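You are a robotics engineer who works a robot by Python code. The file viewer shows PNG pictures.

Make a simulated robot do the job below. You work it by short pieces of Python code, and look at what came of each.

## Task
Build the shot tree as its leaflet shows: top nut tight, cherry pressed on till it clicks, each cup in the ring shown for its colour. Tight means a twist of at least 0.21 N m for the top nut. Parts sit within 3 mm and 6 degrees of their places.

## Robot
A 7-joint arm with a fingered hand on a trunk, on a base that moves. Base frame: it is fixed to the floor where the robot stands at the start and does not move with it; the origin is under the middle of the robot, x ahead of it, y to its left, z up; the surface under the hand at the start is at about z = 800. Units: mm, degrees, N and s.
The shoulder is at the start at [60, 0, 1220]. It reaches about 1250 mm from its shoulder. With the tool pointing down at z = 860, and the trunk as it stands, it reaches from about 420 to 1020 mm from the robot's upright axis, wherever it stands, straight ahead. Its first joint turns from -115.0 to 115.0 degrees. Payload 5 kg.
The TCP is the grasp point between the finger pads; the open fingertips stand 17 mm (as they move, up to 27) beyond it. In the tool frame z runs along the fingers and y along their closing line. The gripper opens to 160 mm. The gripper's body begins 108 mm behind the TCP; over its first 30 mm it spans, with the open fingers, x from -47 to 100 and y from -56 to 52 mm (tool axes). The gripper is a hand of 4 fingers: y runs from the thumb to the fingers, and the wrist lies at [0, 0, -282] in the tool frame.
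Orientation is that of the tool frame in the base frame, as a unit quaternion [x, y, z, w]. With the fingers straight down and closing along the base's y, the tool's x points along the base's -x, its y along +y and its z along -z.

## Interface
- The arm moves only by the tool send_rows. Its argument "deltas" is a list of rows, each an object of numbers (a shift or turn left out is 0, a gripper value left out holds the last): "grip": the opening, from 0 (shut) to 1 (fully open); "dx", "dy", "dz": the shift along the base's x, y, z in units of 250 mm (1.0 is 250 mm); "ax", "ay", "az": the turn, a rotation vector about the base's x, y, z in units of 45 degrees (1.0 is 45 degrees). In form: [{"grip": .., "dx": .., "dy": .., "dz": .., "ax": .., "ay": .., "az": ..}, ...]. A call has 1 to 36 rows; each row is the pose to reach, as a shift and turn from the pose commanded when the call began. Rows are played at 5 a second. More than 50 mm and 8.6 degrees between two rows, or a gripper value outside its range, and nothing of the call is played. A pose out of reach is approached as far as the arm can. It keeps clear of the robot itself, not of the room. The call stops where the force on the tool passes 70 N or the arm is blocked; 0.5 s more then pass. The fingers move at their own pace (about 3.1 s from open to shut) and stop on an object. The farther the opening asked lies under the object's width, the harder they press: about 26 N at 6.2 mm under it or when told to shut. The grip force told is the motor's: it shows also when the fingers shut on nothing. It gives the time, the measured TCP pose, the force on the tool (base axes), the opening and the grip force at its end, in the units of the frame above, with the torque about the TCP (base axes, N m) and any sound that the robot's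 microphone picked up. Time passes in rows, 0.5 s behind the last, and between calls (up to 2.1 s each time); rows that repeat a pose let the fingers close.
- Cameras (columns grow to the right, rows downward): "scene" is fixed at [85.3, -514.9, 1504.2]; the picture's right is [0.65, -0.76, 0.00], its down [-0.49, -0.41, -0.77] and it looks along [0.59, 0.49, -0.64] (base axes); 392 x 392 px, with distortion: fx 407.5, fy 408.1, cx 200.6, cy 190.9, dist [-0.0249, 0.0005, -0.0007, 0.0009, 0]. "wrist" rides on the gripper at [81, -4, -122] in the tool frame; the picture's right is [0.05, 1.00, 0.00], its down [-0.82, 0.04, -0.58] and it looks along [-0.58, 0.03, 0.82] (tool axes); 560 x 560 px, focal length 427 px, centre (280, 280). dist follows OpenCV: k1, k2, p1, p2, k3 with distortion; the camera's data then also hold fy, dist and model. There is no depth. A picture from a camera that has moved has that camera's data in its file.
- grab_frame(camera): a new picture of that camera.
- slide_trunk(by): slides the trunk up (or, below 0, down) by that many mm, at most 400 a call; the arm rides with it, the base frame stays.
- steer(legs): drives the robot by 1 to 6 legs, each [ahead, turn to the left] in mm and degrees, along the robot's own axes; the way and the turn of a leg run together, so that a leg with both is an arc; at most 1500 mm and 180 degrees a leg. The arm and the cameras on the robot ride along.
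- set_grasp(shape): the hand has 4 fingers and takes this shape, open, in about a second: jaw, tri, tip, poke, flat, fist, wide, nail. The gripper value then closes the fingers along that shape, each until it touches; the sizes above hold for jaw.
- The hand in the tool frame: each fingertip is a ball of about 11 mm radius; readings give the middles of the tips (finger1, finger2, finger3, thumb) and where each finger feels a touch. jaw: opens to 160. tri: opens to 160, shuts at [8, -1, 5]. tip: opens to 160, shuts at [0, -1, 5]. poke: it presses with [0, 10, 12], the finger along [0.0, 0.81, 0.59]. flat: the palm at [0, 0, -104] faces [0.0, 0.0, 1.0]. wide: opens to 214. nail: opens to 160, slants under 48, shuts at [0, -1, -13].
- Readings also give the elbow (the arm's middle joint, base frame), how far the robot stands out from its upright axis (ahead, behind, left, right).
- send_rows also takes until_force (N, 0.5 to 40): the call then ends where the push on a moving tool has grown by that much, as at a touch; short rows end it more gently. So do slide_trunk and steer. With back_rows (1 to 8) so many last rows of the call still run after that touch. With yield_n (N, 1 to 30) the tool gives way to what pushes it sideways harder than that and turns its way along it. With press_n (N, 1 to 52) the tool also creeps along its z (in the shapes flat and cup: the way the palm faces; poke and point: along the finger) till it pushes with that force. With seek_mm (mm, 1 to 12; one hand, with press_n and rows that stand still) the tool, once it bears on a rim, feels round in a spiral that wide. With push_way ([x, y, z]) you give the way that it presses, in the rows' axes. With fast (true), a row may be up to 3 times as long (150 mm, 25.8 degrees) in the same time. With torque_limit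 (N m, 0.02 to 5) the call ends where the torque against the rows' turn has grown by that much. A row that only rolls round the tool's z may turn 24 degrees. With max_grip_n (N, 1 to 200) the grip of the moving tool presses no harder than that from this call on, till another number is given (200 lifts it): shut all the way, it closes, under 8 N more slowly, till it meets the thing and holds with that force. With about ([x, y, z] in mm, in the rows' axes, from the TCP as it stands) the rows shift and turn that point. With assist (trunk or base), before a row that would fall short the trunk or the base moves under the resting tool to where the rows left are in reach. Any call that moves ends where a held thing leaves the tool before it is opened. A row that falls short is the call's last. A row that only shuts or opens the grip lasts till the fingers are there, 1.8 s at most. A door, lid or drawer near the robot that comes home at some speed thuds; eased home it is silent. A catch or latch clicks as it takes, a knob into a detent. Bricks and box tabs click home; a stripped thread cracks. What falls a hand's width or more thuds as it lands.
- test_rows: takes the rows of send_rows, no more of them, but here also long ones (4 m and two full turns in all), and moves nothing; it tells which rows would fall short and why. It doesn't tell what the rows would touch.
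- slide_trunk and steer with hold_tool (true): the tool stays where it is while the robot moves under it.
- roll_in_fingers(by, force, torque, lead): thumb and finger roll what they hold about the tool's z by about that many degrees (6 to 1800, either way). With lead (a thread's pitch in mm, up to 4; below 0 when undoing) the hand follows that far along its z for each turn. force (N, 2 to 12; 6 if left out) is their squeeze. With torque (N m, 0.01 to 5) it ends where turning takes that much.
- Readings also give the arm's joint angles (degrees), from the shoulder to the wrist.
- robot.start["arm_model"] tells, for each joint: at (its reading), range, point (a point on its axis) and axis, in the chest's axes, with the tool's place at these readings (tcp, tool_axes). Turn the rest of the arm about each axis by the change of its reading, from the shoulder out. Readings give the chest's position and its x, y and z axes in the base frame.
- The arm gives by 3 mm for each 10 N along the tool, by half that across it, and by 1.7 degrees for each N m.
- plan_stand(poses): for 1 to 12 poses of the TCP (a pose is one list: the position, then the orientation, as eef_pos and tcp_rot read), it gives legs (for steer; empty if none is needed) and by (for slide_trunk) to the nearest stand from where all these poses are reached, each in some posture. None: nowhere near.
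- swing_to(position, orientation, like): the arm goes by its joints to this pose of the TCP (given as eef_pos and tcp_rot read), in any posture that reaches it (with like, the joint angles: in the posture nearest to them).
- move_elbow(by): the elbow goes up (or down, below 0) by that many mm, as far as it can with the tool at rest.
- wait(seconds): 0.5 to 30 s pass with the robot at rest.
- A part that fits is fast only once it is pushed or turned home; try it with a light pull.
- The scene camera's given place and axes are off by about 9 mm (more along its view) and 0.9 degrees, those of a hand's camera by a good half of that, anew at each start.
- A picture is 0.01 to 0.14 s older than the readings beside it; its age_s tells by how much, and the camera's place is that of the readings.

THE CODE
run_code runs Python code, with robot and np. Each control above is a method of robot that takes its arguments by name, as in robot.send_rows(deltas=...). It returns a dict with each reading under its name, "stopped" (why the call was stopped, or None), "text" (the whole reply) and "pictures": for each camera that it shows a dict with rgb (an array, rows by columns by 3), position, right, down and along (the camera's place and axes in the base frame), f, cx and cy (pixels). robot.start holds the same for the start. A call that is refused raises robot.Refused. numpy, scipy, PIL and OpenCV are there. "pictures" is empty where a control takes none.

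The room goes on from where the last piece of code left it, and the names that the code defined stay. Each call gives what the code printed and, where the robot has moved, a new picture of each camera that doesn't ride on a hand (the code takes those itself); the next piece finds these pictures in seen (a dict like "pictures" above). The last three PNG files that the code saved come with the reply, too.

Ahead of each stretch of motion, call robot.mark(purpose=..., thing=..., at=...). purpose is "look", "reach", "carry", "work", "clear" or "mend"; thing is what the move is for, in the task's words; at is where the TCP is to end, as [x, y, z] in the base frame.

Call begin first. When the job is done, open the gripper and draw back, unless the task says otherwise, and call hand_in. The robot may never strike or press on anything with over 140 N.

Request:
begin()

```text
The code runs in /workdir/runs/start0.
time: 0.0
eef_pos: [637.3, 99.0, 1117.6]
tcp_rot: [0.0, 1.0, 0.0, 0.0]
wrist_force: [0.5, -0.1, 0.0]
wrist_torque: [0.02, -0.01, 0.0]
gripper_width: 159.9
finger_force: 0.0
shape: jaw
fingertips: [[30.9, 90.1, 7.3], [-0.6, 90.0, 6.9], [-29.7, 90.0, 7.4], [-0.1, -92.5, 4.5]]
joint angles: [4.5, 21.0, 17.2, 111.4, -8.1, 48.7, -73.0]
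elbow: [279.1, -3.2, 1669.2]
trunk travel left (down, up): [-575.0, 415.0]
robot x, y, heading: [0.5, -1.3, 0.2]
stands out: [701.0, 310.0, 350.0, 350.0]
chest position: [0.5, 0.1, 1220.4]
chest axes: [[1.0, 0.0, -0.0001], [0.0, 1.0, -0.0001], [0.0001, 0.0001, 1.0]]
at 0 s; pictures: scene
```

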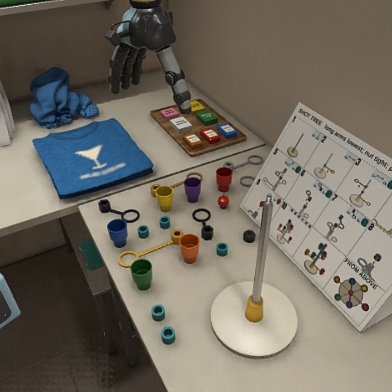

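```python
from PIL import Image
import cv2, json
print(robot.start.keys())
print(robot.start['arm_model'])
print(robot.start['text'])
def save(p,name,scale=1,crop=None):
    im=Image.fromarray(p['rgb'] if isinstance(p,dict) else p)
    if crop: im=im.crop(crop)
    if scale!=1: im=im.resize((int(im.width*scale),int(im.height*scale)),Image.BICUBIC)
    im.save(name)
r=robot.grab_frame(camera='wrist'); w0=r['pictures']['wrist']
print({k:v for k,v in w0.items() if k!='rgb'})
r=robot.grab_frame(camera='scene'); s0=r['pictures']['scene']
print({k:v for k,v in s0.items() if k!='rgb'})
save(w0,'w0.png',2); save(s0,'s0.png',3)
```

```text
dict_keys(['stopped', 'text', 'time', 'eef_pos', 'tcp_rot', 'wrist_force', 'wrist_torque', 'gripper_width', 'finger_force', 'shape', 'fingertips', 'joint angles', 'elbow', 'trunk travel left (down, up)', 'robot x, y, heading', 'stands out', 'chest position', 'chest axes', 'pictures', 'arm_model'])
{'at': [4.47, 20.98, 17.19, 111.44, -8.14, 48.72, -72.97], 'range': [[-112.0, 112.0], [-18.0, 155.0], [-147.0, 147.0], [2.0, 147.0], [-164.0, 164.0], [-115.0, 115.0], [-172.0, 172.0]], 'point': [[59.9, -0.1, -99.9], [59.9, -0.1, 0.1], [113.4, -4.3, 139.9], [277.5, -4.4, 451.4], [412.2, 30.5, 386.3], [637.4, 99.4, 179.7], [637.5, 99.3, 109.7]], 'axis': [[0.0001, 0.0001, -1.0], [0.078, 0.997, 0.0001], [0.3568, -0.028, 0.9337], [-0.2007, 0.9739, 0.1059], [0.7188, 0.2198, -0.6596], [-0.2929, 0.9561, -0.0005], [0.0003, -0.0005, -1.0]], 'slides': [False, False, False, False, False, False, False], 'tcp': [637.5, 99.2, -102.1], 'tool_axes': [[-1.0, -0.0001, -0.0003], [-0.0001, 1.0, -0.0005], [0.0003, -0.0005, -1.0]]}
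time: 0.0
eef_pos: [637.3, 99.0, 1117.6]
tcp_rot: [0.0, 1.0, 0.0, 0.0]
wrist_force: [0.5, -0.1, 0.0]
wrist_torque: [0.02, -0.01, 0.0]
gripper_width: 159.9
finger_force: 0.0
shape: jaw
fingertips: [[30.9, 90.1, 7.3], [-0.6, 90.0, 6.9], [-29.7, 90.0, 7.4], [-0.1, -92.5, 4.5]]
joint angles: [4.5, 21.0, 17.2, 111.4, -8.1, 48.7, -73.0]
elbow: [279.1, -3.2, 1669.2]
trunk travel left (down, up): [-575.0, 415.0]
robot x, y, heading: [0.5, -1.3, 0.2]
stands out: [701.0, 310.0, 350.0, 350.0]
chest position: [0.5, 0.1, 1220.4]
chest axes: [[1.0, 0.0, -0.0001], [0.0, 1.0, -0.0001], [0.0001, 0.0001, 1.0]]
{'position': array([ 555.5,   94.9, 1240.1]), 'right': array([-0.0528,  0.9986, -0.0015]), 'down': array([0.8152, 0.0439, 0.5775]), 'along': array([ 0.5767,  0.0293, -0.8164]), 'f': 426.8, 'cx': 280.0, 'cy': 280.0, 'age_s': 0.102}
{'position': array([  85.3, -514.9, 1504.2]), 'right': array([ 0.6451, -0.7641,  0.    ]), 'down': array([-0.4905, -0.4142, -0.7667]), 'along': array([ 0.5858,  0.4946, -0.642 ]), 'f': 407.5, 'cx': 200.6, 'cy': 190.9, 'fy': 408.1, 'dist': array([-0.0249,  0.0005, -0.0007,  0.0009,  0.    ]), 'model': 'radial', 'age_s': 0.079}
at 0 s; pictures: w0.png, s0.png
```

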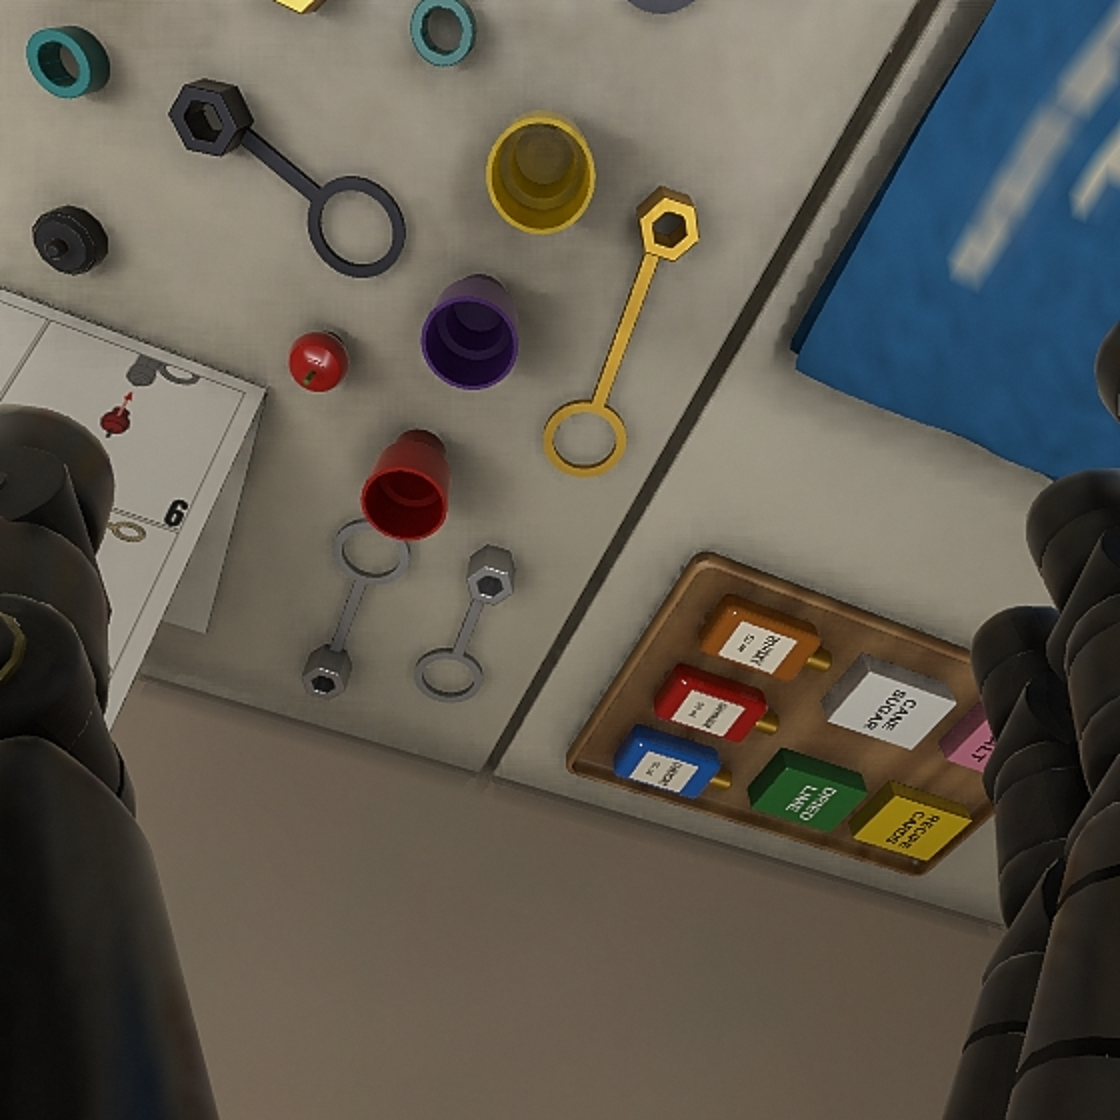

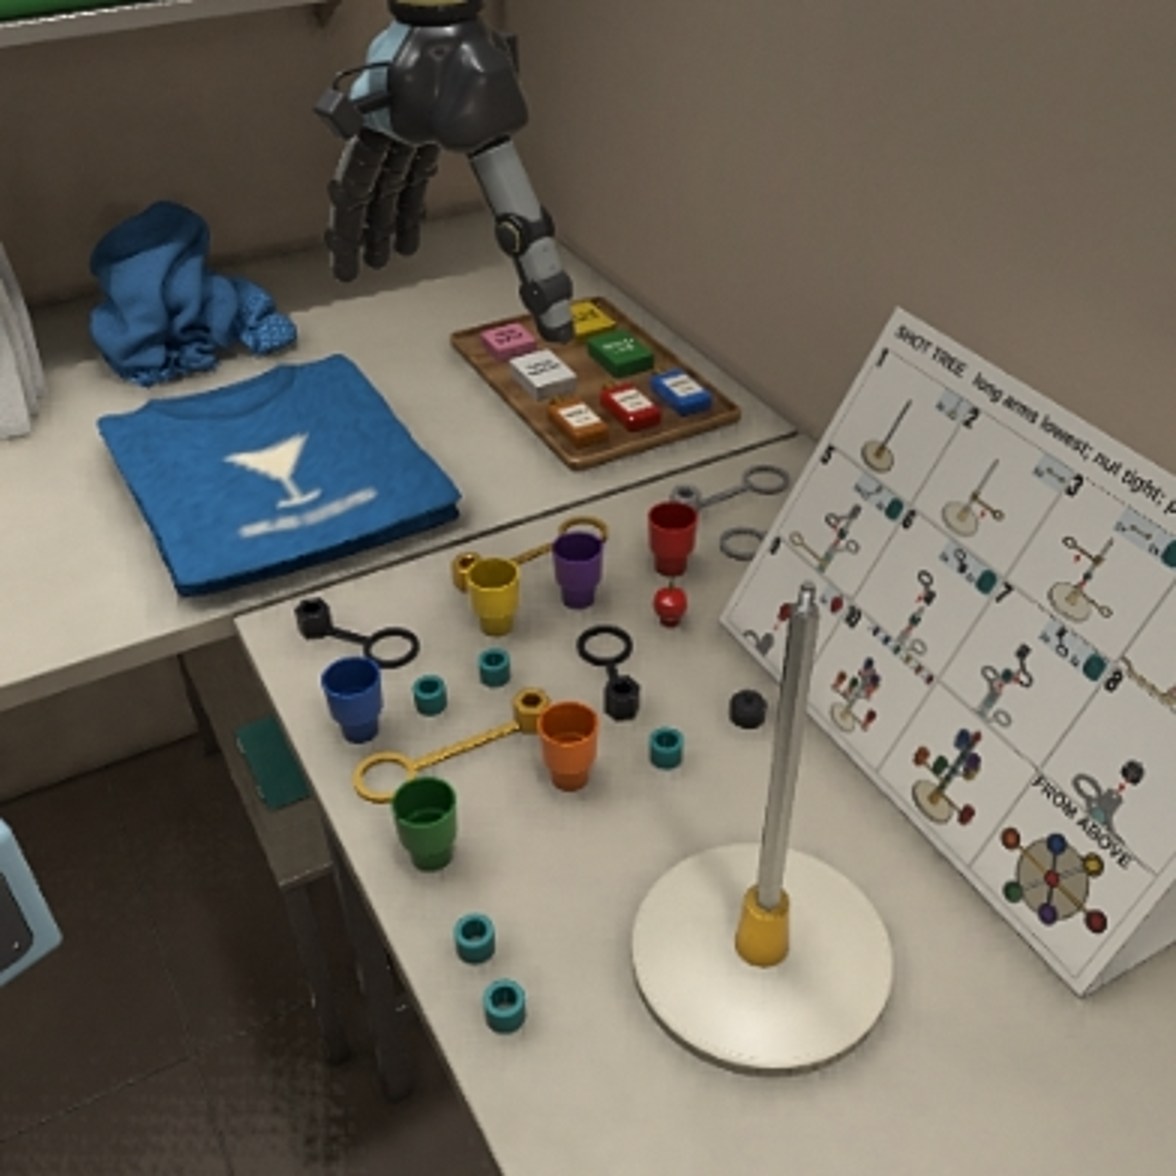

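```python
from scipy.spatial.transform import Rotation as Rot, Slerp
def camR(p): return np.array([p['right'],p['down'],p['along']],float)
def Kof(p): return np.array([[p['f'],0,p['cx']],[0,p.get('fy',p['f']),p['cy']],[0,0,1.]])
def Dof(p): return np.array(p.get('dist',np.zeros(5)),float)
def ray(p,u,v):
    x=cv2.undistortPoints(np.array([[[u,v]]],float),Kof(p),Dof(p))[0,0]
    d=camR(p).T@np.array([x[0],x[1],1.]); return d/np.linalg.norm(d)
def bp(p,u,v,z):
    d=ray(p,u,v); o=np.array(p['position'],float); return o+d*(z-o[2])/d[2]
def proj(p,X):
    X=np.atleast_2d(np.array(X,float)); c=(X-p['position'])@camR(p).T
    x=c[:,0]/c[:,2]; y=c[:,1]/c[:,2]; k=Dof(p); r2=x*x+y*y
    f=1+k[0]*r2+k[1]*r2**2+k[4]*r2**3
    xd=x*f+2*k[2]*x*y+k[3]*(r2+2*x*x); yd=y*f+k[2]*(r2+2*y*y)+2*k[3]*x*y
    K=Kof(p); return np.c_[K[0,0]*xd+K[0,2],K[1,1]*yd+K[1,2]]
def tri(obs):
    A=np.zeros((3,3)); b=np.zeros(3)
    for p,u,v in obs:
        d=ray(p,u,v); M=np.eye(3)-np.outer(d,d); A+=M; b+=M@p['position']
    X=np.linalg.solve(A,b)
    return X,[np.round(proj(p,X)[0]-[u,v],1) for p,u,v in obs]
def ortho(p,z,x0,x1,y0,y1,s):
    # picture: up=+x, left=+y
    xs=np.arange(x1,x0,-1/s); ys=np.arange(y1,y0,-1/s)
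    X,Y=np.meshgrid(xs,ys,indexing='ij')
    uv=proj(p,np.c_[X.ravel(),Y.ravel(),np.full(X.size,z)]).astype(np.float32)-0.5
    im=cv2.remap(p['rgb'],uv[:,0].reshape(X.shape),uv[:,1].reshape(X.shape),cv2.INTER_CUBIC)
    return im
def grid(im,x0,x1,y0,y1,s,step=50):
    im=np.ascontiguousarray(im)
    for x in np.arange(np.ceil(x0/step)*step,x1,step):
        r=int(round((x1-x)*s)); cv2.line(im,(0,r),(12,r),(255,255,255),1); cv2.putText(im,str(int(x)),(14,r+4),0,0.4,(255,255,0),1)
        for y in np.arange(np.ceil(y0/step)*step,y1,step):
            c=int(round((y1-y)*s)); cv2.drawMarker(im,(c,r),(255,255,255),cv2.MARKER_CROSS,5,1)
    for y in np.arange(np.ceil(y0/step)*step,y1,step):
        c=int(round((y1-y)*s)); cv2.putText(im,str(int(y)),(c-10,12),0,0.4,(255,255,0),1)
    return im
save(grid(ortho(s0,800,300,1100,-500,400,1.3),300,1100,-500,400,1.3),'o_s.png')
save(grid(ortho(w0,800,300,1100,-500,400,1.3),300,1100,-500,400,1.3),'o_w.png')
for n,a,b in [('goldring',(585,438),(583,530)),('blkring',(357,226),(604,645)),('greyring',(449,674),(765,480)),('nut',(57,250),(748,697)),('redcup',(405,503),(672,517)),('yelcup',(540,173),(494,572)),('tealsp',(443,31),(494,659))]:
    print(n,tri([(w0,a[0]/2,a[1]/2),(s0,b[0]/3,b[1]/3)]))
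for n,b in [('base',(762,950)),('leafBL',(722,622)),('leafBR',(1083,995))]:
    print(n,bp(s0,b[0]/3,b[1]/3,800))
save(s0,'s0l.png',7,(230,90,392,340))
```

```text
goldring (array([807.11356715, 122.11834138, 752.06864817]), [array([-1. ,  1.8]), array([-0.8,  0.4])])
blkring (array([681.77463551,  -9.78286907, 765.0183563 ]), [array([-1.6,  2.8]), array([-1.2,  0.6])])
greyring (array([1007.91858505,   33.65720407,  750.3890535 ]), [array([ 0.9, -3. ]), array([ 1. , -1.2])])
nut (array([ 692.30600211, -157.15252026,  791.0986271 ]), [array([-0.1,  0.2]), array([-0.1,  0.1])])
redcup (array([819.00317162,  18.2498161 , 814.9530839 ]), [array([ 0.3, -0.8]), array([ 0.3, -0.2])])
yelcup (array([641.76723738,  85.70778792, 822.06578411]), [array([-4.3,  6.2]), array([-2.4,  0.7])])
tealsp (array([590.95967766,  38.9666967 , 784.51053036]), [array([-3.8,  6. ]), array([-2.3,  0.6])])
base [ 500.96281972 -301.66281133  800.        ]
leafBL [744.06866442 -93.37269756 800.        ]
leafBR [ 605.35657002 -477.60559141  800.        ]
at 0 s; pictures: o_s.png, o_w.png, s0l.png
```

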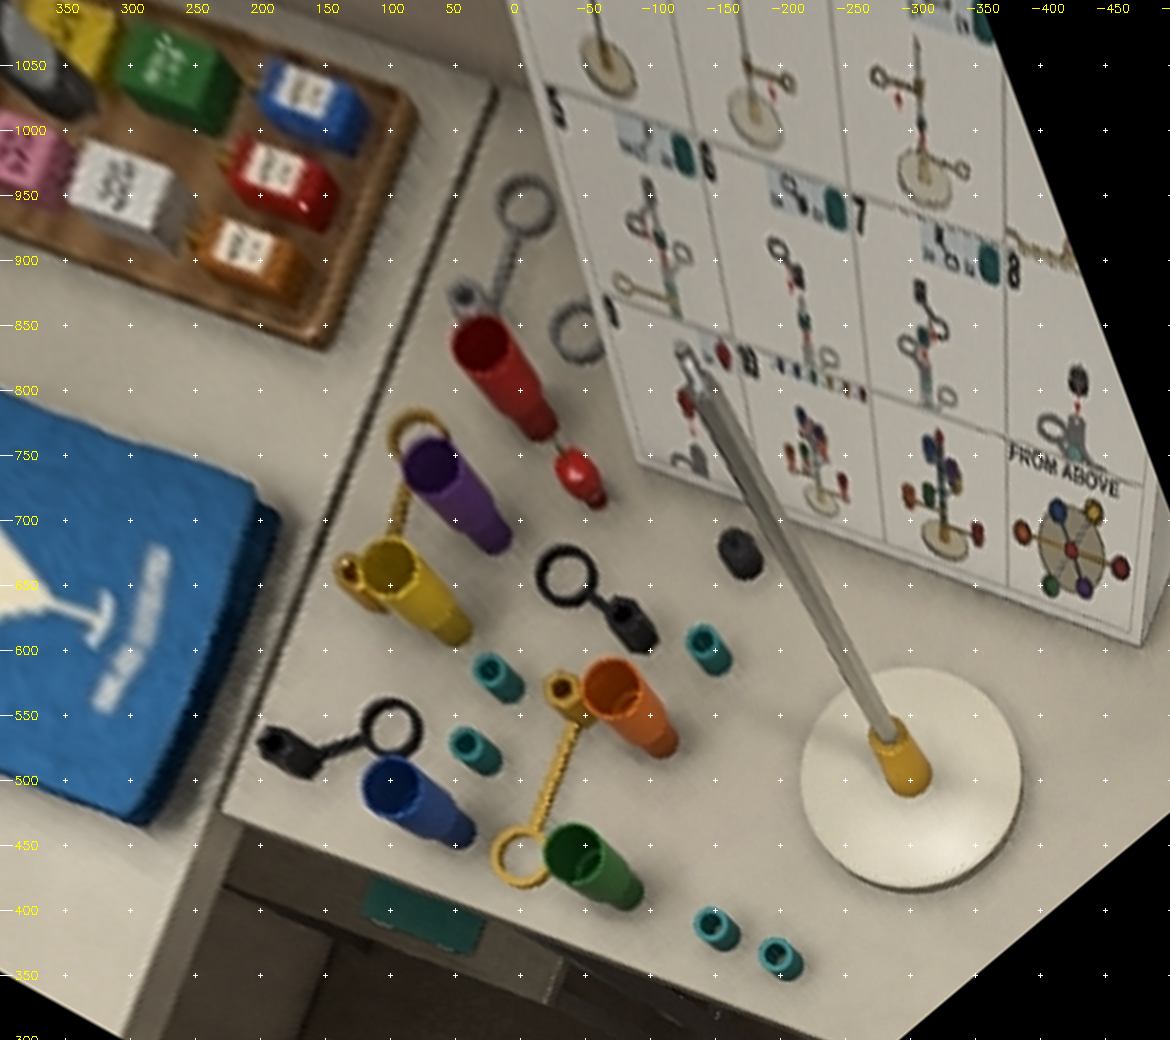

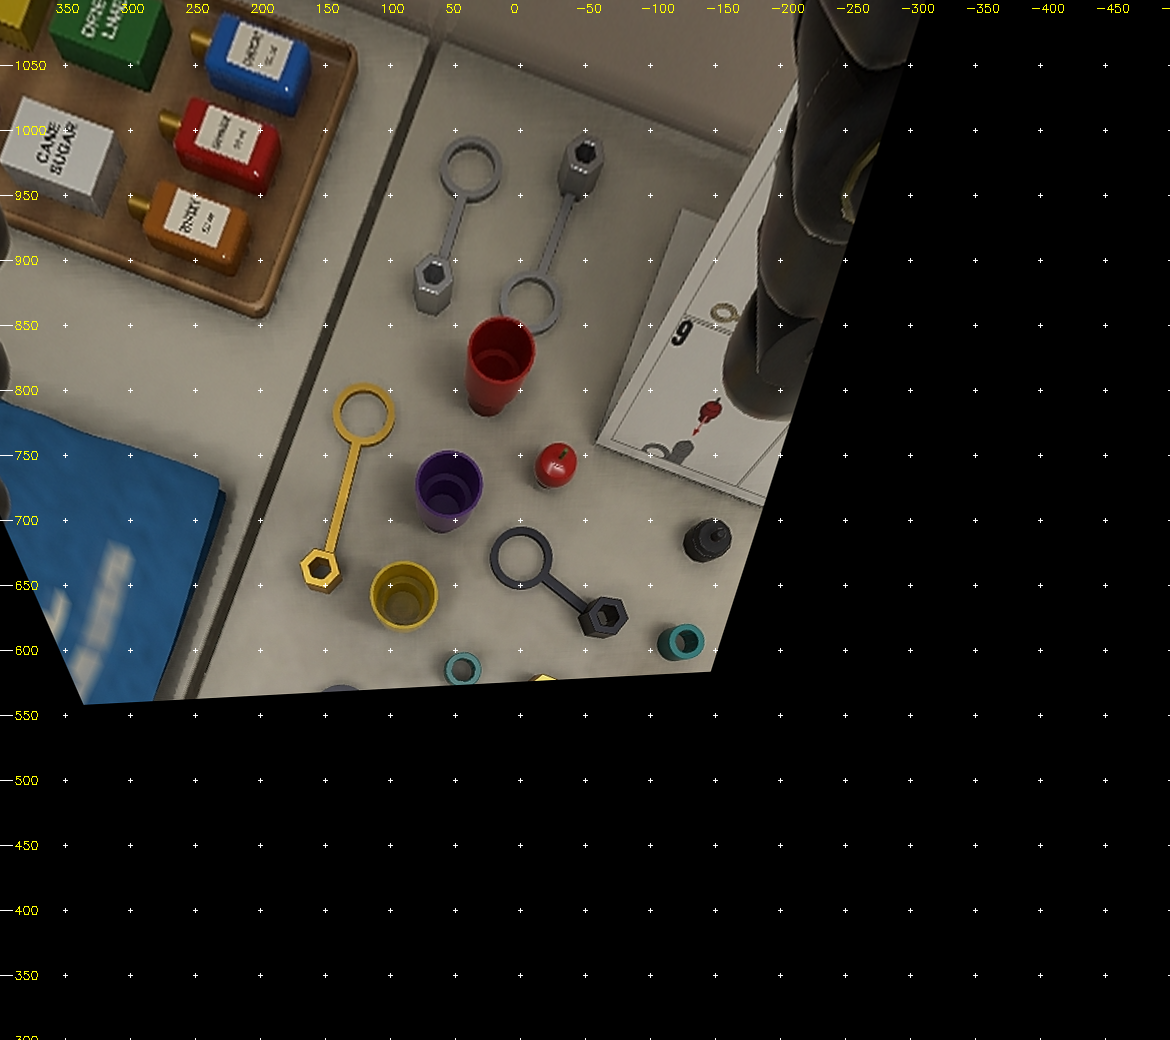

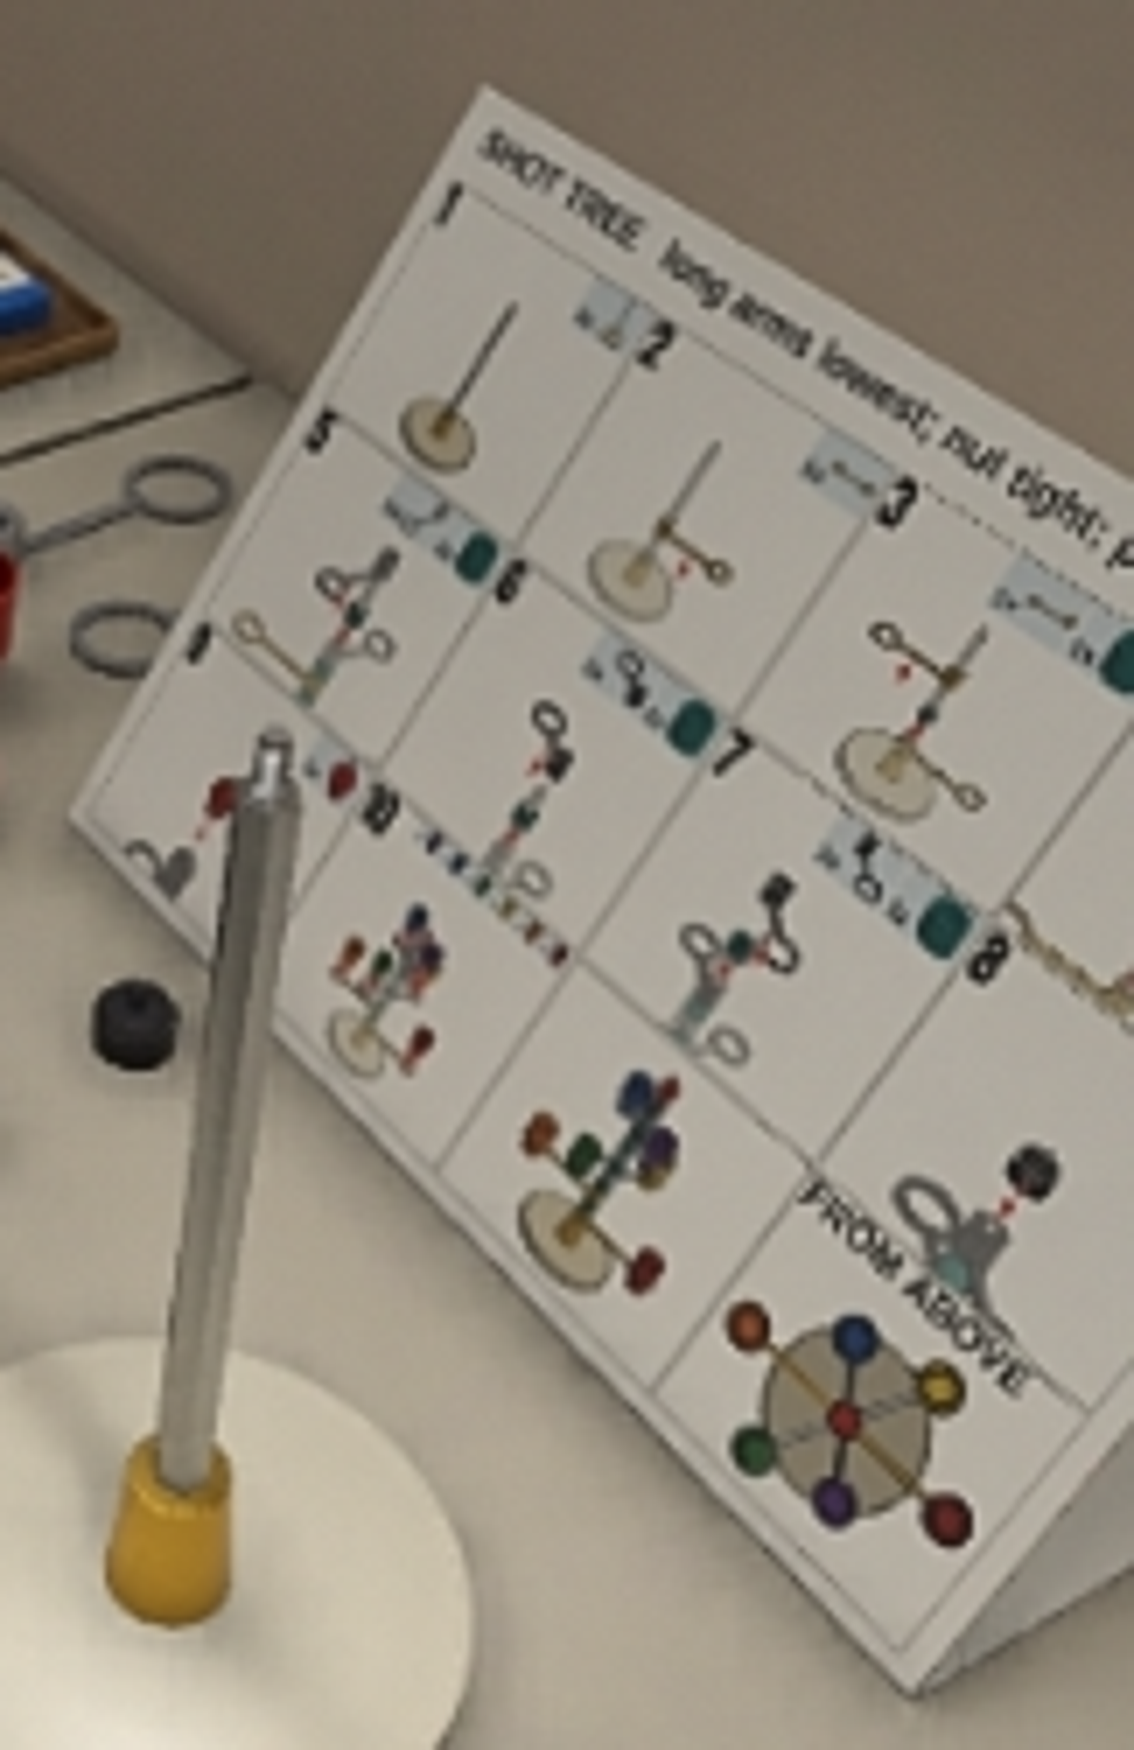

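```python
zt=762
B=bp(s0,762/3,945/3,zt+12); print('base',B)
d=ray(s0,808/3,585/3); o=s0['position']
t=np.dot(B[:2]-o[:2],d[:2])/np.dot(d[:2],d[:2]); print('post top',o+t*d)
BL=bp(s0,722/3,622/3,zt); BR=bp(s0,1083/3,995/3,zt); print(BL,BR,np.linalg.norm(BL-BR))
e=(BR-BL)/np.linalg.norm(BR-BL)
d=ray(s0,897/3,306/3); t=np.dot(BL-o,e)/np.dot(d,e); TL=o+t*d; print(TL,np.linalg.norm(TL-BL))
up=(TL-BL)/np.linalg.norm(TL-BL); n=np.cross(e,up); print(e,up,n, (TL+BR)/2)
print(bp(w0,266/2,388/2,zt))
```

```text
base [ 519.54433504 -291.56599898  774.        ]
post top [ 517.78464216 -288.20883182 1096.78393096]
[779.6171013  -70.62626545 762.        ] [ 633.41983281 -475.59311267  762.        ] 430.54824196976597
[ 920.08403647 -121.33629857 1037.32932765] 313.2230930190063
[-0.33956071 -0.94058414  0.        ] [ 0.44845651 -0.16189749  0.87901989] [-0.82679216  0.29848062  0.47678511] [ 776.75193464 -298.46470562  899.66466383]
[776.34319917 -70.99902383 762.        ]
at 0 s; pictures: none, as the robot has not moved
```

```python
R0=Rot.from_quat([0,1,0,0])
def ori(yaw,tilt):
    # tilt>0: fingers point forward (along yaw), camera on the low side
    return Rot.from_euler('z',yaw,degrees=True)*Rot.from_euler('y',-tilt,degrees=True)*R0
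ST={}
LOG=[]
def upd(r):
    for k in r:
        if k not in('pictures',): ST[k]=r[k]
    LOG.append({k:r[k] for k in r if k not in('pictures','text')})
    return r
upd(robot.start)
def P(): return np.array(ST['eef_pos'],float)
def Q(): return Rot.from_quat(ST['tcp_rot'])
def yawtilt(R=None):
    R=R or Q(); M=R.as_matrix(); y=M[:,1]; yaw=np.degrees(np.arctan2(-y[0],y[1]))
    f=np.array([np.cos(np.radians(yaw)),np.sin(np.radians(yaw)),0]); z=M[:,2]
    return np.round([yaw,np.degrees(np.arctan2(z@f,-z[2])),np.degrees(np.arcsin(y[2]))],2)
def show(r=None,tips=False):
    r=r or ST
    print('t',r.get('time'),'stop',r.get('stopped'),'p',r['eef_pos'],'yt',yawtilt(),'F',r['wrist_force'],'T',r['wrist_torque'],'w',r['gripper_width'],'gf',r['finger_force'])
    for l in r['text'].split('\n'):
        if not l.startswith(('time','eef_pos','tcp_rot','wrist_','gripper_w','finger_force','shape','fingertips','joint','elbow','trunk','robot x','stands','chest')): print('   ',l)
    if tips: print('   tips',r['fingertips'],'J',r['joint angles'])
def mkrow(p,R,p0,R0_,g=None):
    d=(np.array(p)-p0)/250; a=np.degrees((R*R0_.inv()).as_rotvec())/45
    row=dict(dx=float(d[0]),dy=float(d[1]),dz=float(d[2]),ax=float(a[0]),ay=float(a[1]),az=float(a[2]))
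    if g is not None: row['grip']=float(np.clip(g,0,1))
    return row
def path(wps,v=42,w=7.5,blend=30,ease=True,vend=None):
    # wps: list of (pos,Rot); smooth path from the present pose; returns list of (pos,Rot,frac)
    ps=[P()]+[np.array(a[0],float) for a in wps]; Rs=[Q()]
    for a in wps: Rs.append(a[1] if a[1] is not None else Rs[-1])
    pp=[];qq=[];seg=[]
    for i in range(len(ps)-1):
        L=max(np.linalg.norm(ps[i+1]-ps[i]),np.degrees((Rs[i+1]*Rs[i].inv()).magnitude())*v/w,1e-3)
        n=max(2,int(L)); sl=Slerp([0,1],Rot.concatenate([Rs[i],Rs[i+1]]))
        ts=np.arange(n)/n
        pp.append(ps[i]+np.outer(ts,ps[i+1]-ps[i])); qq.append(sl(ts).as_quat()); seg.append(i+ts)
    pp=np.vstack(pp+[ps[-1][None]]); qq=np.vstack(qq+[Rs[-1].as_quat()[None]]); seg=np.r_[np.concatenate(seg),len(ps)-1]
    for i in range(1,len(qq)):
        if qq[i]@qq[i-1]<0: qq[i]*=-1
    N=len(pp); sp=pp.copy(); sq=qq.copy()
    for i in range(N):
        k=min(blend,i,N-1-i)
        if k>0: sp[i]=pp[i-k:i+k+1].mean(0); sq[i]=qq[i-k:i+k+1].mean(0)
    RR=Rot.from_quat(sq)
    c=np.r_[0,np.cumsum(np.maximum(np.linalg.norm(np.diff(sp,axis=0),axis=1)/v,np.degrees((RR[1:]*RR[:-1].inv()).magnitude())/w))]
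    tot=c[-1]
    n=1
    while True:
        st=np.ones(n)
        if ease and n>=2:
            st[0]=0.5; st[-1]=0.35
            if n>=4: st[-2]=0.7
        if st.sum()>=tot: break
        n+=1
    s=np.cumsum(st)/st.sum()*tot
    out=[]
    for x in s:
        j=np.interp(x,c,np.arange(N)); j0=min(int(j),N-2); f=j-j0
        out.append((sp[j0]*(1-f)+sp[j0+1]*f,Rot.from_quat(sq[j0]*(1-f)+sq[j0+1]*f),seg[j0]*(1-f)+seg[j0+1]*f))
    return out
def rows_of(pl,grip=None):
    p0=P();q0=Q()
    return [mkrow(p,R,p0,q0,(grip(s) if callable(grip) else grip)) for p,R,s in pl]
def go(wps,grip=None,v=42,w=7.5,blend=30,hold=0,test=False,quiet=False,**kw):
    pl=path(wps,v,w,blend); pl+= [pl[-1]]*hold
    rows=rows_of(pl,grip)
    if test:
        print(len(rows),robot.test_rows(deltas=rows[-36:])['text']); return
    assert len(rows)<=36,len(rows)
    r=upd(robot.send_rows(deltas=rows,**kw))
    if not quiet: show(r)
    return r
PIC={}
def snap(name,cam='wrist'):
    p=robot.grab_frame(camera=cam)['pictures'][cam]; p=dict(p); p['tcp']=P(); p['rot']=Q(); PIC[name]=p; return p
w0=dict(w0); w0['tcp']=P(); w0['rot']=Q(); PIC['w0']=w0
CAMT=Q().inv().apply(w0['position']-P()); CAMR=camR(w0)@Q().as_matrix(); print(CAMT,CAMR)
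Rl=ori(-39,10); pl_=np.array([545,-100,1205])-Rl.apply(CAMT); print(pl_)
go([(pl_,Rl)],test=True)
robot.mark(purpose='look',thing='leaflet',at=[float(x) for x in pl_])
r=upd(robot.set_grasp(shape='tip')); show(r,True)
r=go([(pl_,Rl)]); show(r,True)
w1=snap('w1'); save(w1['rgb'][::-1,::-1].copy(),'w1.png',2.5)
```

```text
[  81.8   -4.1 -122.5] [[ 0.0528  0.9986  0.0015]
 [-0.8152  0.0439 -0.5775]
 [-0.5767  0.0293  0.8164]]
[ 626.71634646 -160.89687839 1098.56547119]
8 every row is in reach
fingertips at the last pose, as now bent (base frame): [[662.0, -73.0, 1087.0], [685.0, -91.0, 1092.0], [708.0, -110.0, 1097.0], [570.0, -232.0, 1095.0]]
t 0.9 stop None p [637.3, 99.1, 1117.6] yt [-0.  0.  0.] F [0.3, 0.0, 0.5] T [-0.01, 0.04, -0.01] w 159.9 gf 0.0
   tips [[30.3, 122.9, -12.5], [-0.6, 90.0, 6.9], [-29.3, 122.4, -12.9], [-0.2, -93.7, 4.4]] J [4.5, 21.0, 17.2, 111.4, -8.1, 48.7, -73.0]
t 3.0 stop None p [627.3, -161.1, 1098.7] yt [-39.15  10.04   0.16] F [0.3, 0.7, 0.0] T [-0.04, 0.02, -0.01] w 159.9 gf 0.1
t 3.0 stop None p [627.3, -161.1, 1098.7] yt [-39.15  10.04   0.16] F [0.3, 0.7, 0.0] T [-0.04, 0.02, -0.01] w 159.9 gf 0.1
   tips [[30.3, 122.9, -12.5], [0.0, 89.7, 6.1], [-29.3, 122.4, -12.9], [-0.2, -93.7, 4.4]] J [15.8, 18.1, 2.2, 118.4, -8.4, 34.6, -58.0]
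at 3 s; pictures: scene, w1.png
```

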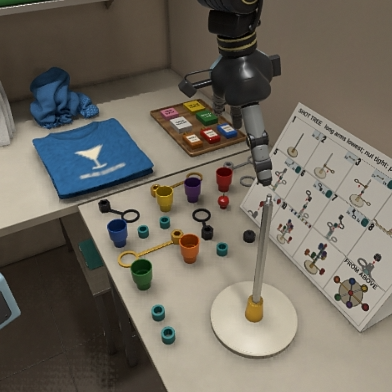

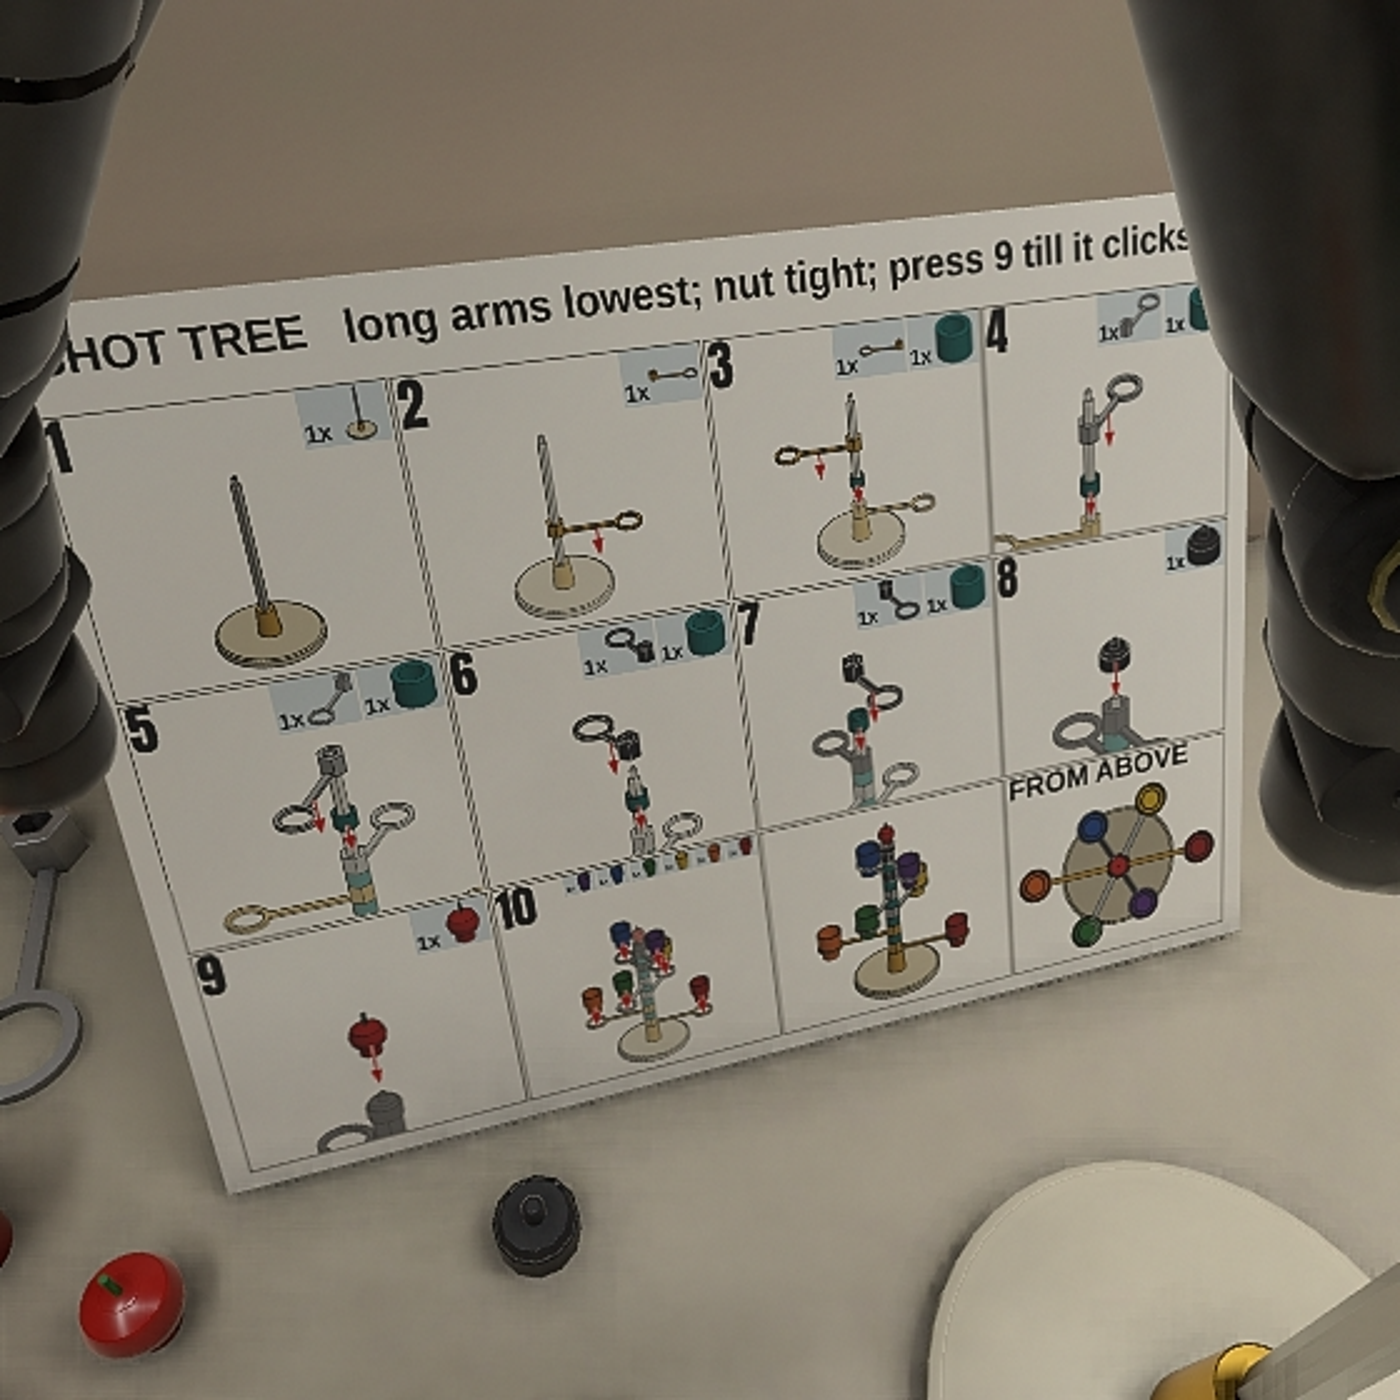

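```python
# average several frames for less grain
def snapavg(name,cam='wrist',n=4):
    p=snap(name,cam); a=[p['rgb'].astype(float)]
    for i in range(n-1): a.append(robot.grab_frame(camera=cam)['pictures'][cam]['rgb'].astype(float))
    p['rgb']=np.clip(np.mean(a,0)+.5,0,255).astype(np.uint8); return p
w1=snapavg('w1')
f=w1['rgb'][::-1,::-1].copy()
save(f,'l1.png',6,(300,280,510,420)); save(f,'l2.png',5,(200,105,500,320)); save(f,'l3.png',6,(70,240,310,480))
```

```text
at 3 s; pictures: l1.png, l2.png, l3.png
```

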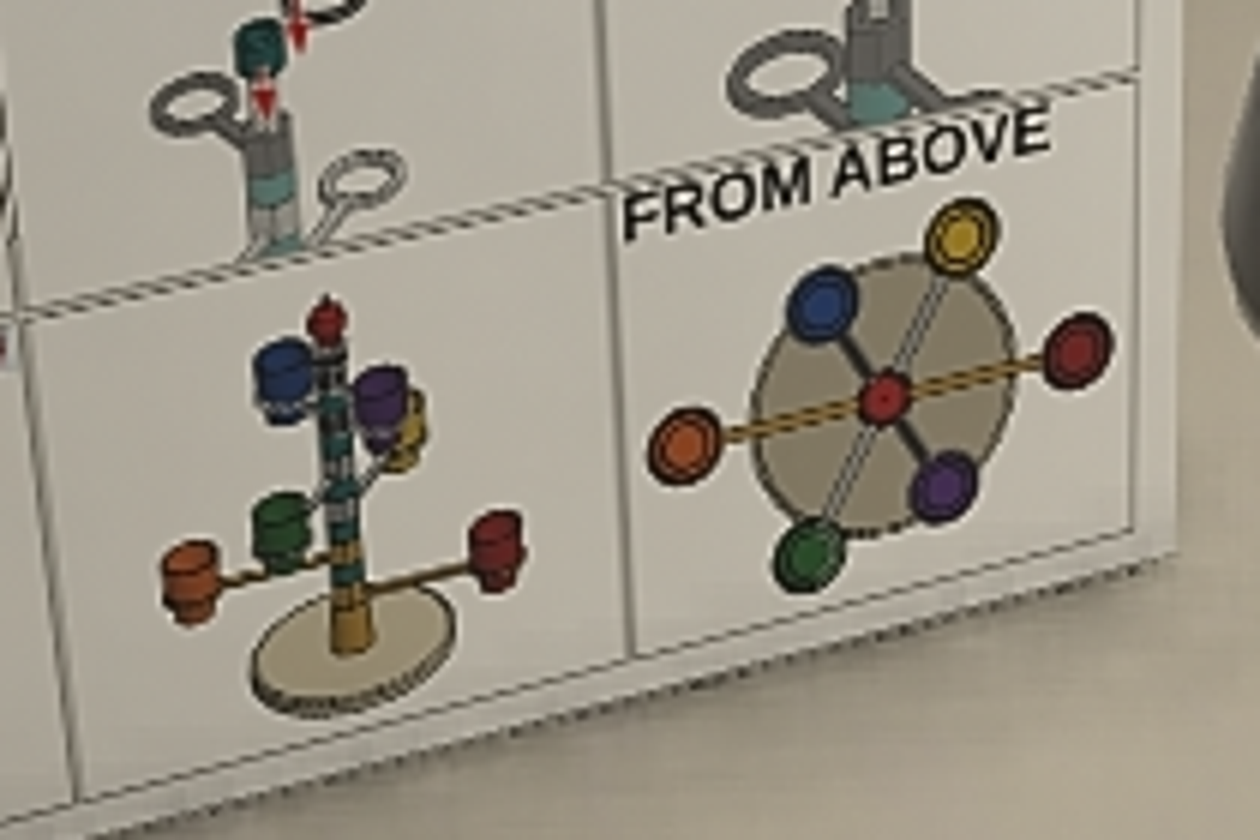

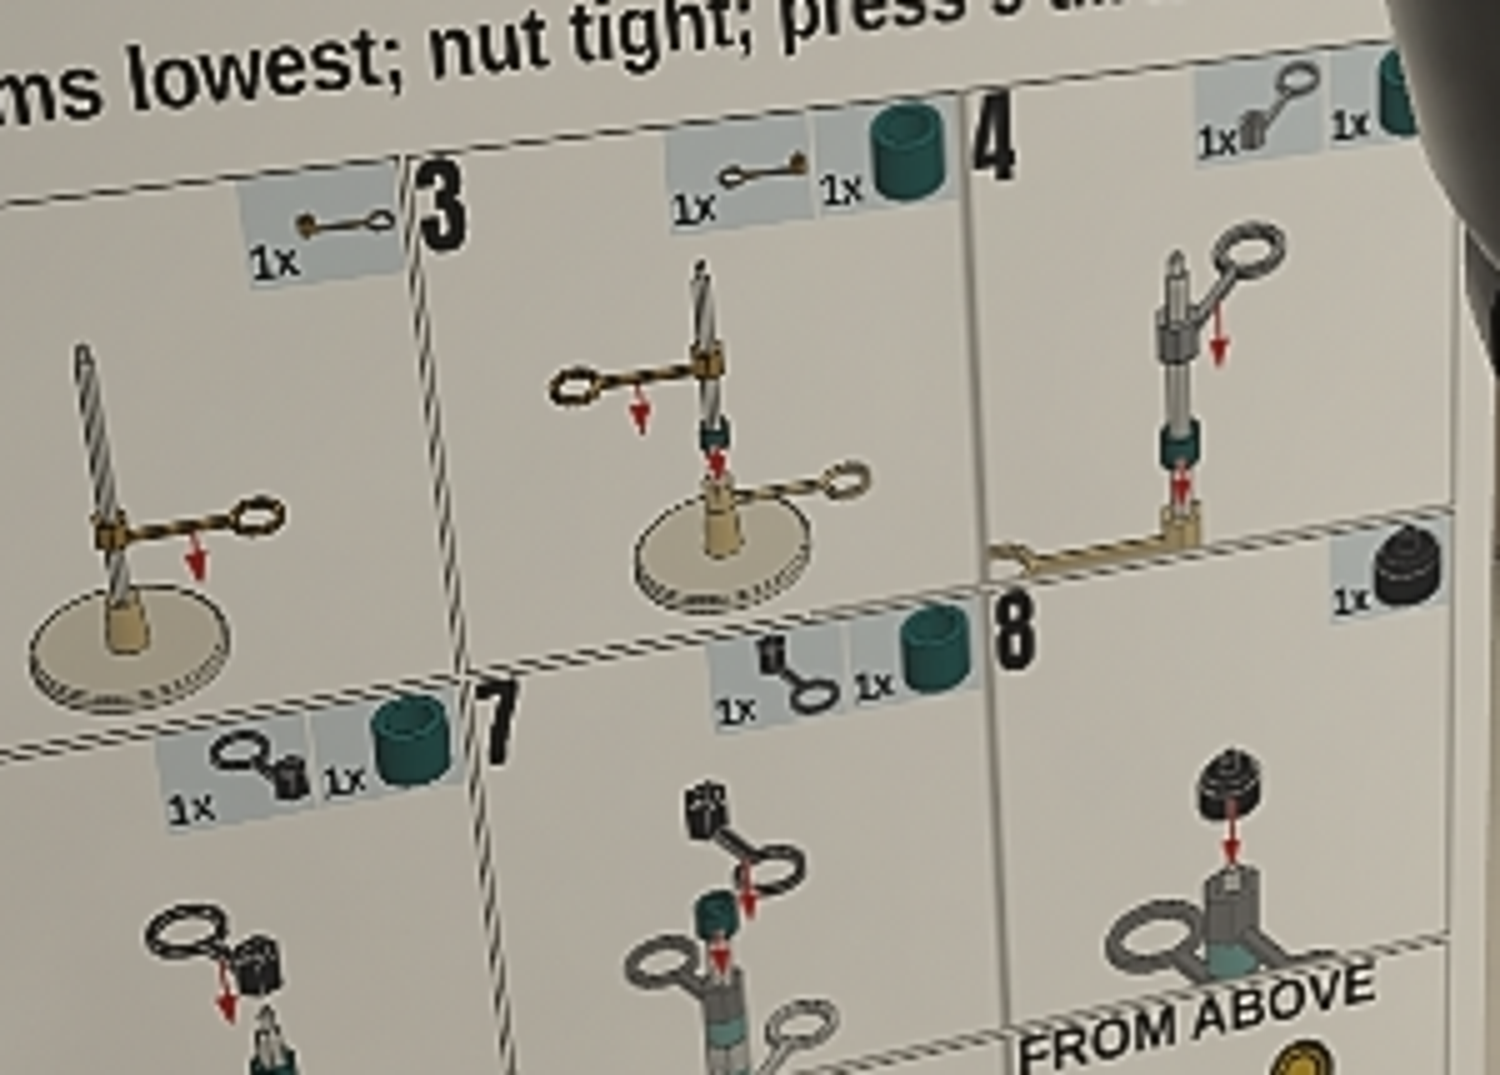

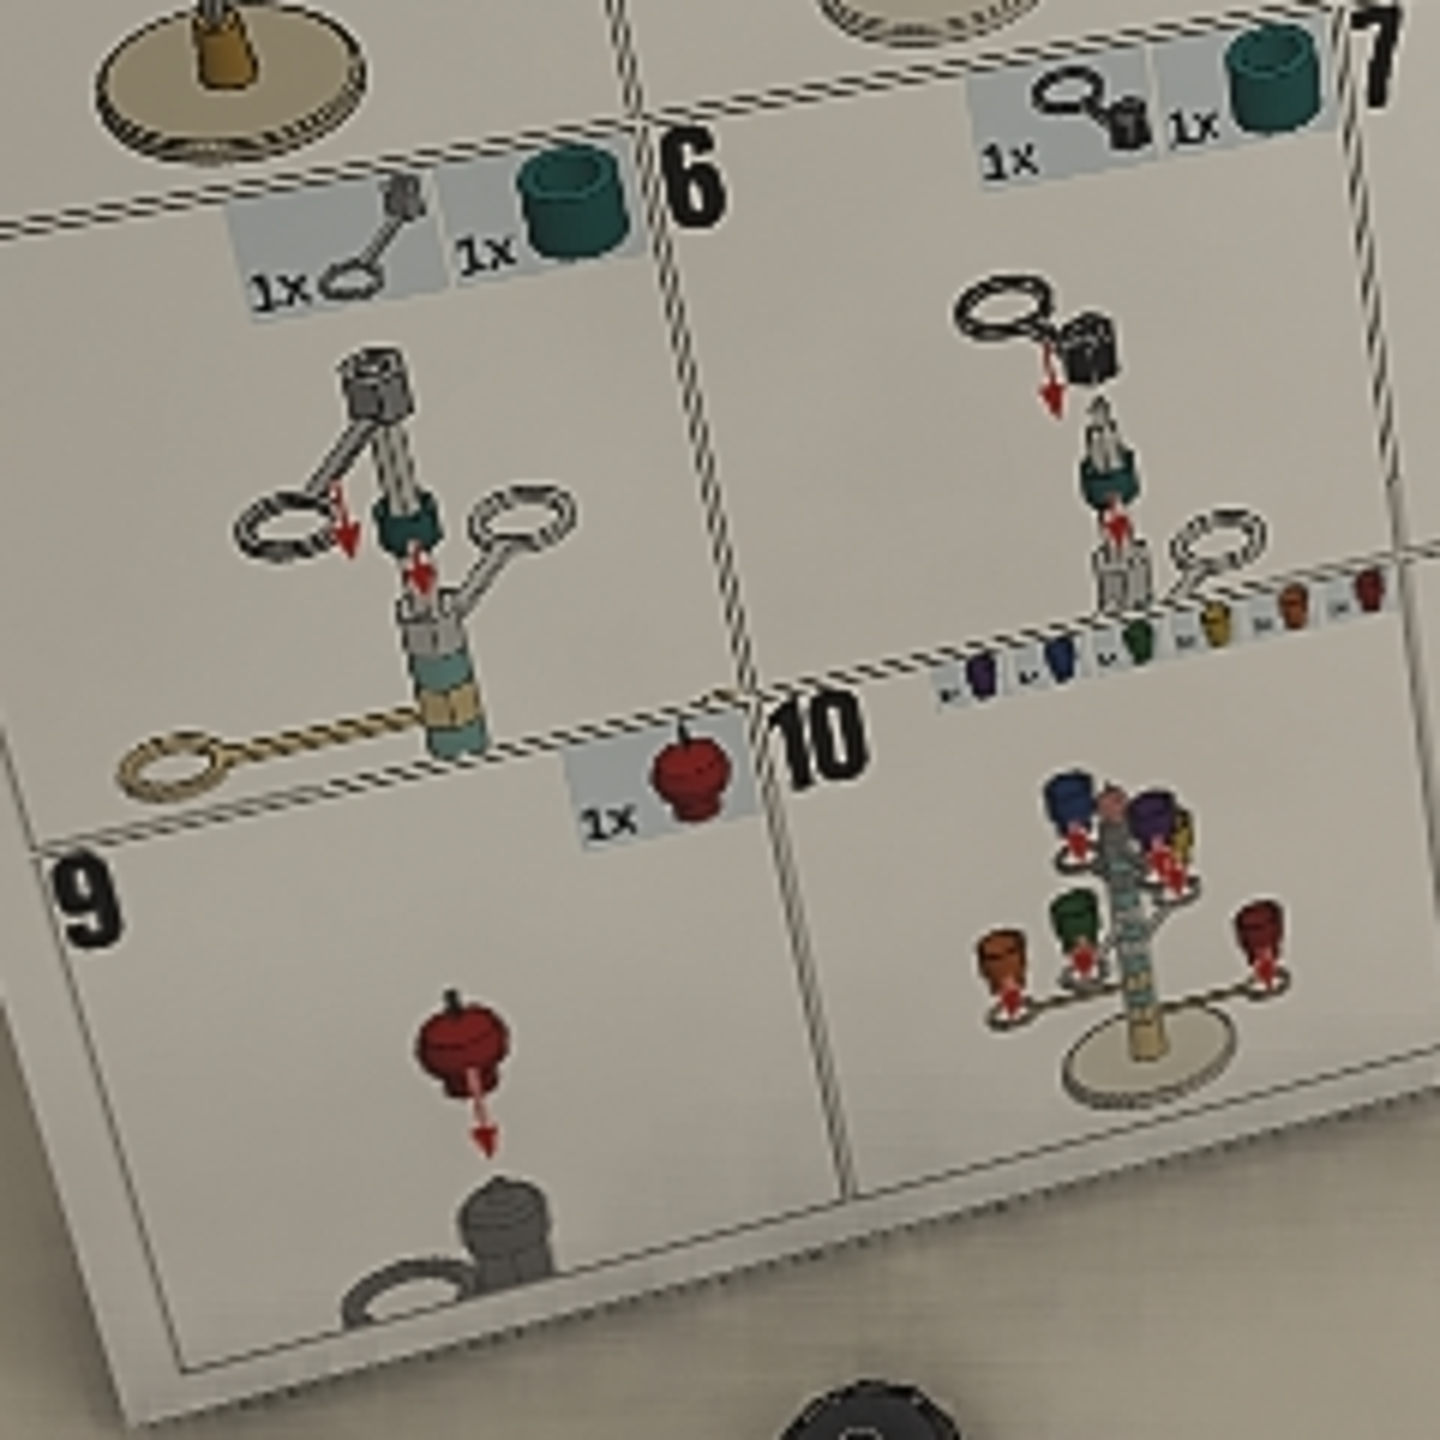

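```python
s1=snapavg('s1','scene'); 
def view(p,name,crop=None,scale=4,curves=None,pts=None,flip=False,step=20,gamma=1.0):
    H,W=p['rgb'].shape[:2]; crop=crop or (0,0,W,H)
    im=np.array(Image.fromarray(p['rgb']).crop(crop).resize((int((crop[2]-crop[0])*scale),int((crop[3]-crop[1])*scale)),Image.BICUBIC))
    if gamma!=1: im=(255*(im/255.)**gamma).astype(np.uint8)
    im=np.ascontiguousarray(im)
    T=lambda uv:((np.array(uv)-crop[:2])*scale*16-8).astype(np.int32)
    for c in curves or []:
        cv2.polylines(im,[T(c).reshape(-1,1,2)],False,(0,255,0),1,cv2.LINE_AA,4)
    if pts is not None:
        for q in T(np.array(pts).reshape(-1,2)): cv2.circle(im,tuple(int(a) for a in q),20,(255,0,255),-1,cv2.LINE_AA,4)
    if flip: im=np.ascontiguousarray(im[::-1,::-1])
    h,w=im.shape[:2]
    if step:
      for u in range(-(-crop[0]//step)*step,crop[2],step):
        x=int((u-crop[0])*scale); x=w-x if flip else x
        cv2.line(im,(x,0),(x,8),(255,255,0),1); cv2.putText(im,str(u),(x-12,20),0,0.38,(255,255,0),1)
      for v in range(-(-crop[1]//step)*step,crop[3],step):
        y=int((v-crop[1])*scale); y=h-y if flip else y
        cv2.line(im,(0,y),(8,y),(255,255,0),1); cv2.putText(im,str(v),(10,y+4),0,0.38,(255,255,0),1)
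    Image.fromarray(im).save(name)
view(s1,'a.png',(90,145,280,355),7)
view(w0,'b.png',(0,0,380,380),4)
view(w1,'c.png',(0,0,200,120),7)
```

```text
at 3 s; pictures: a.png, b.png, c.png
```

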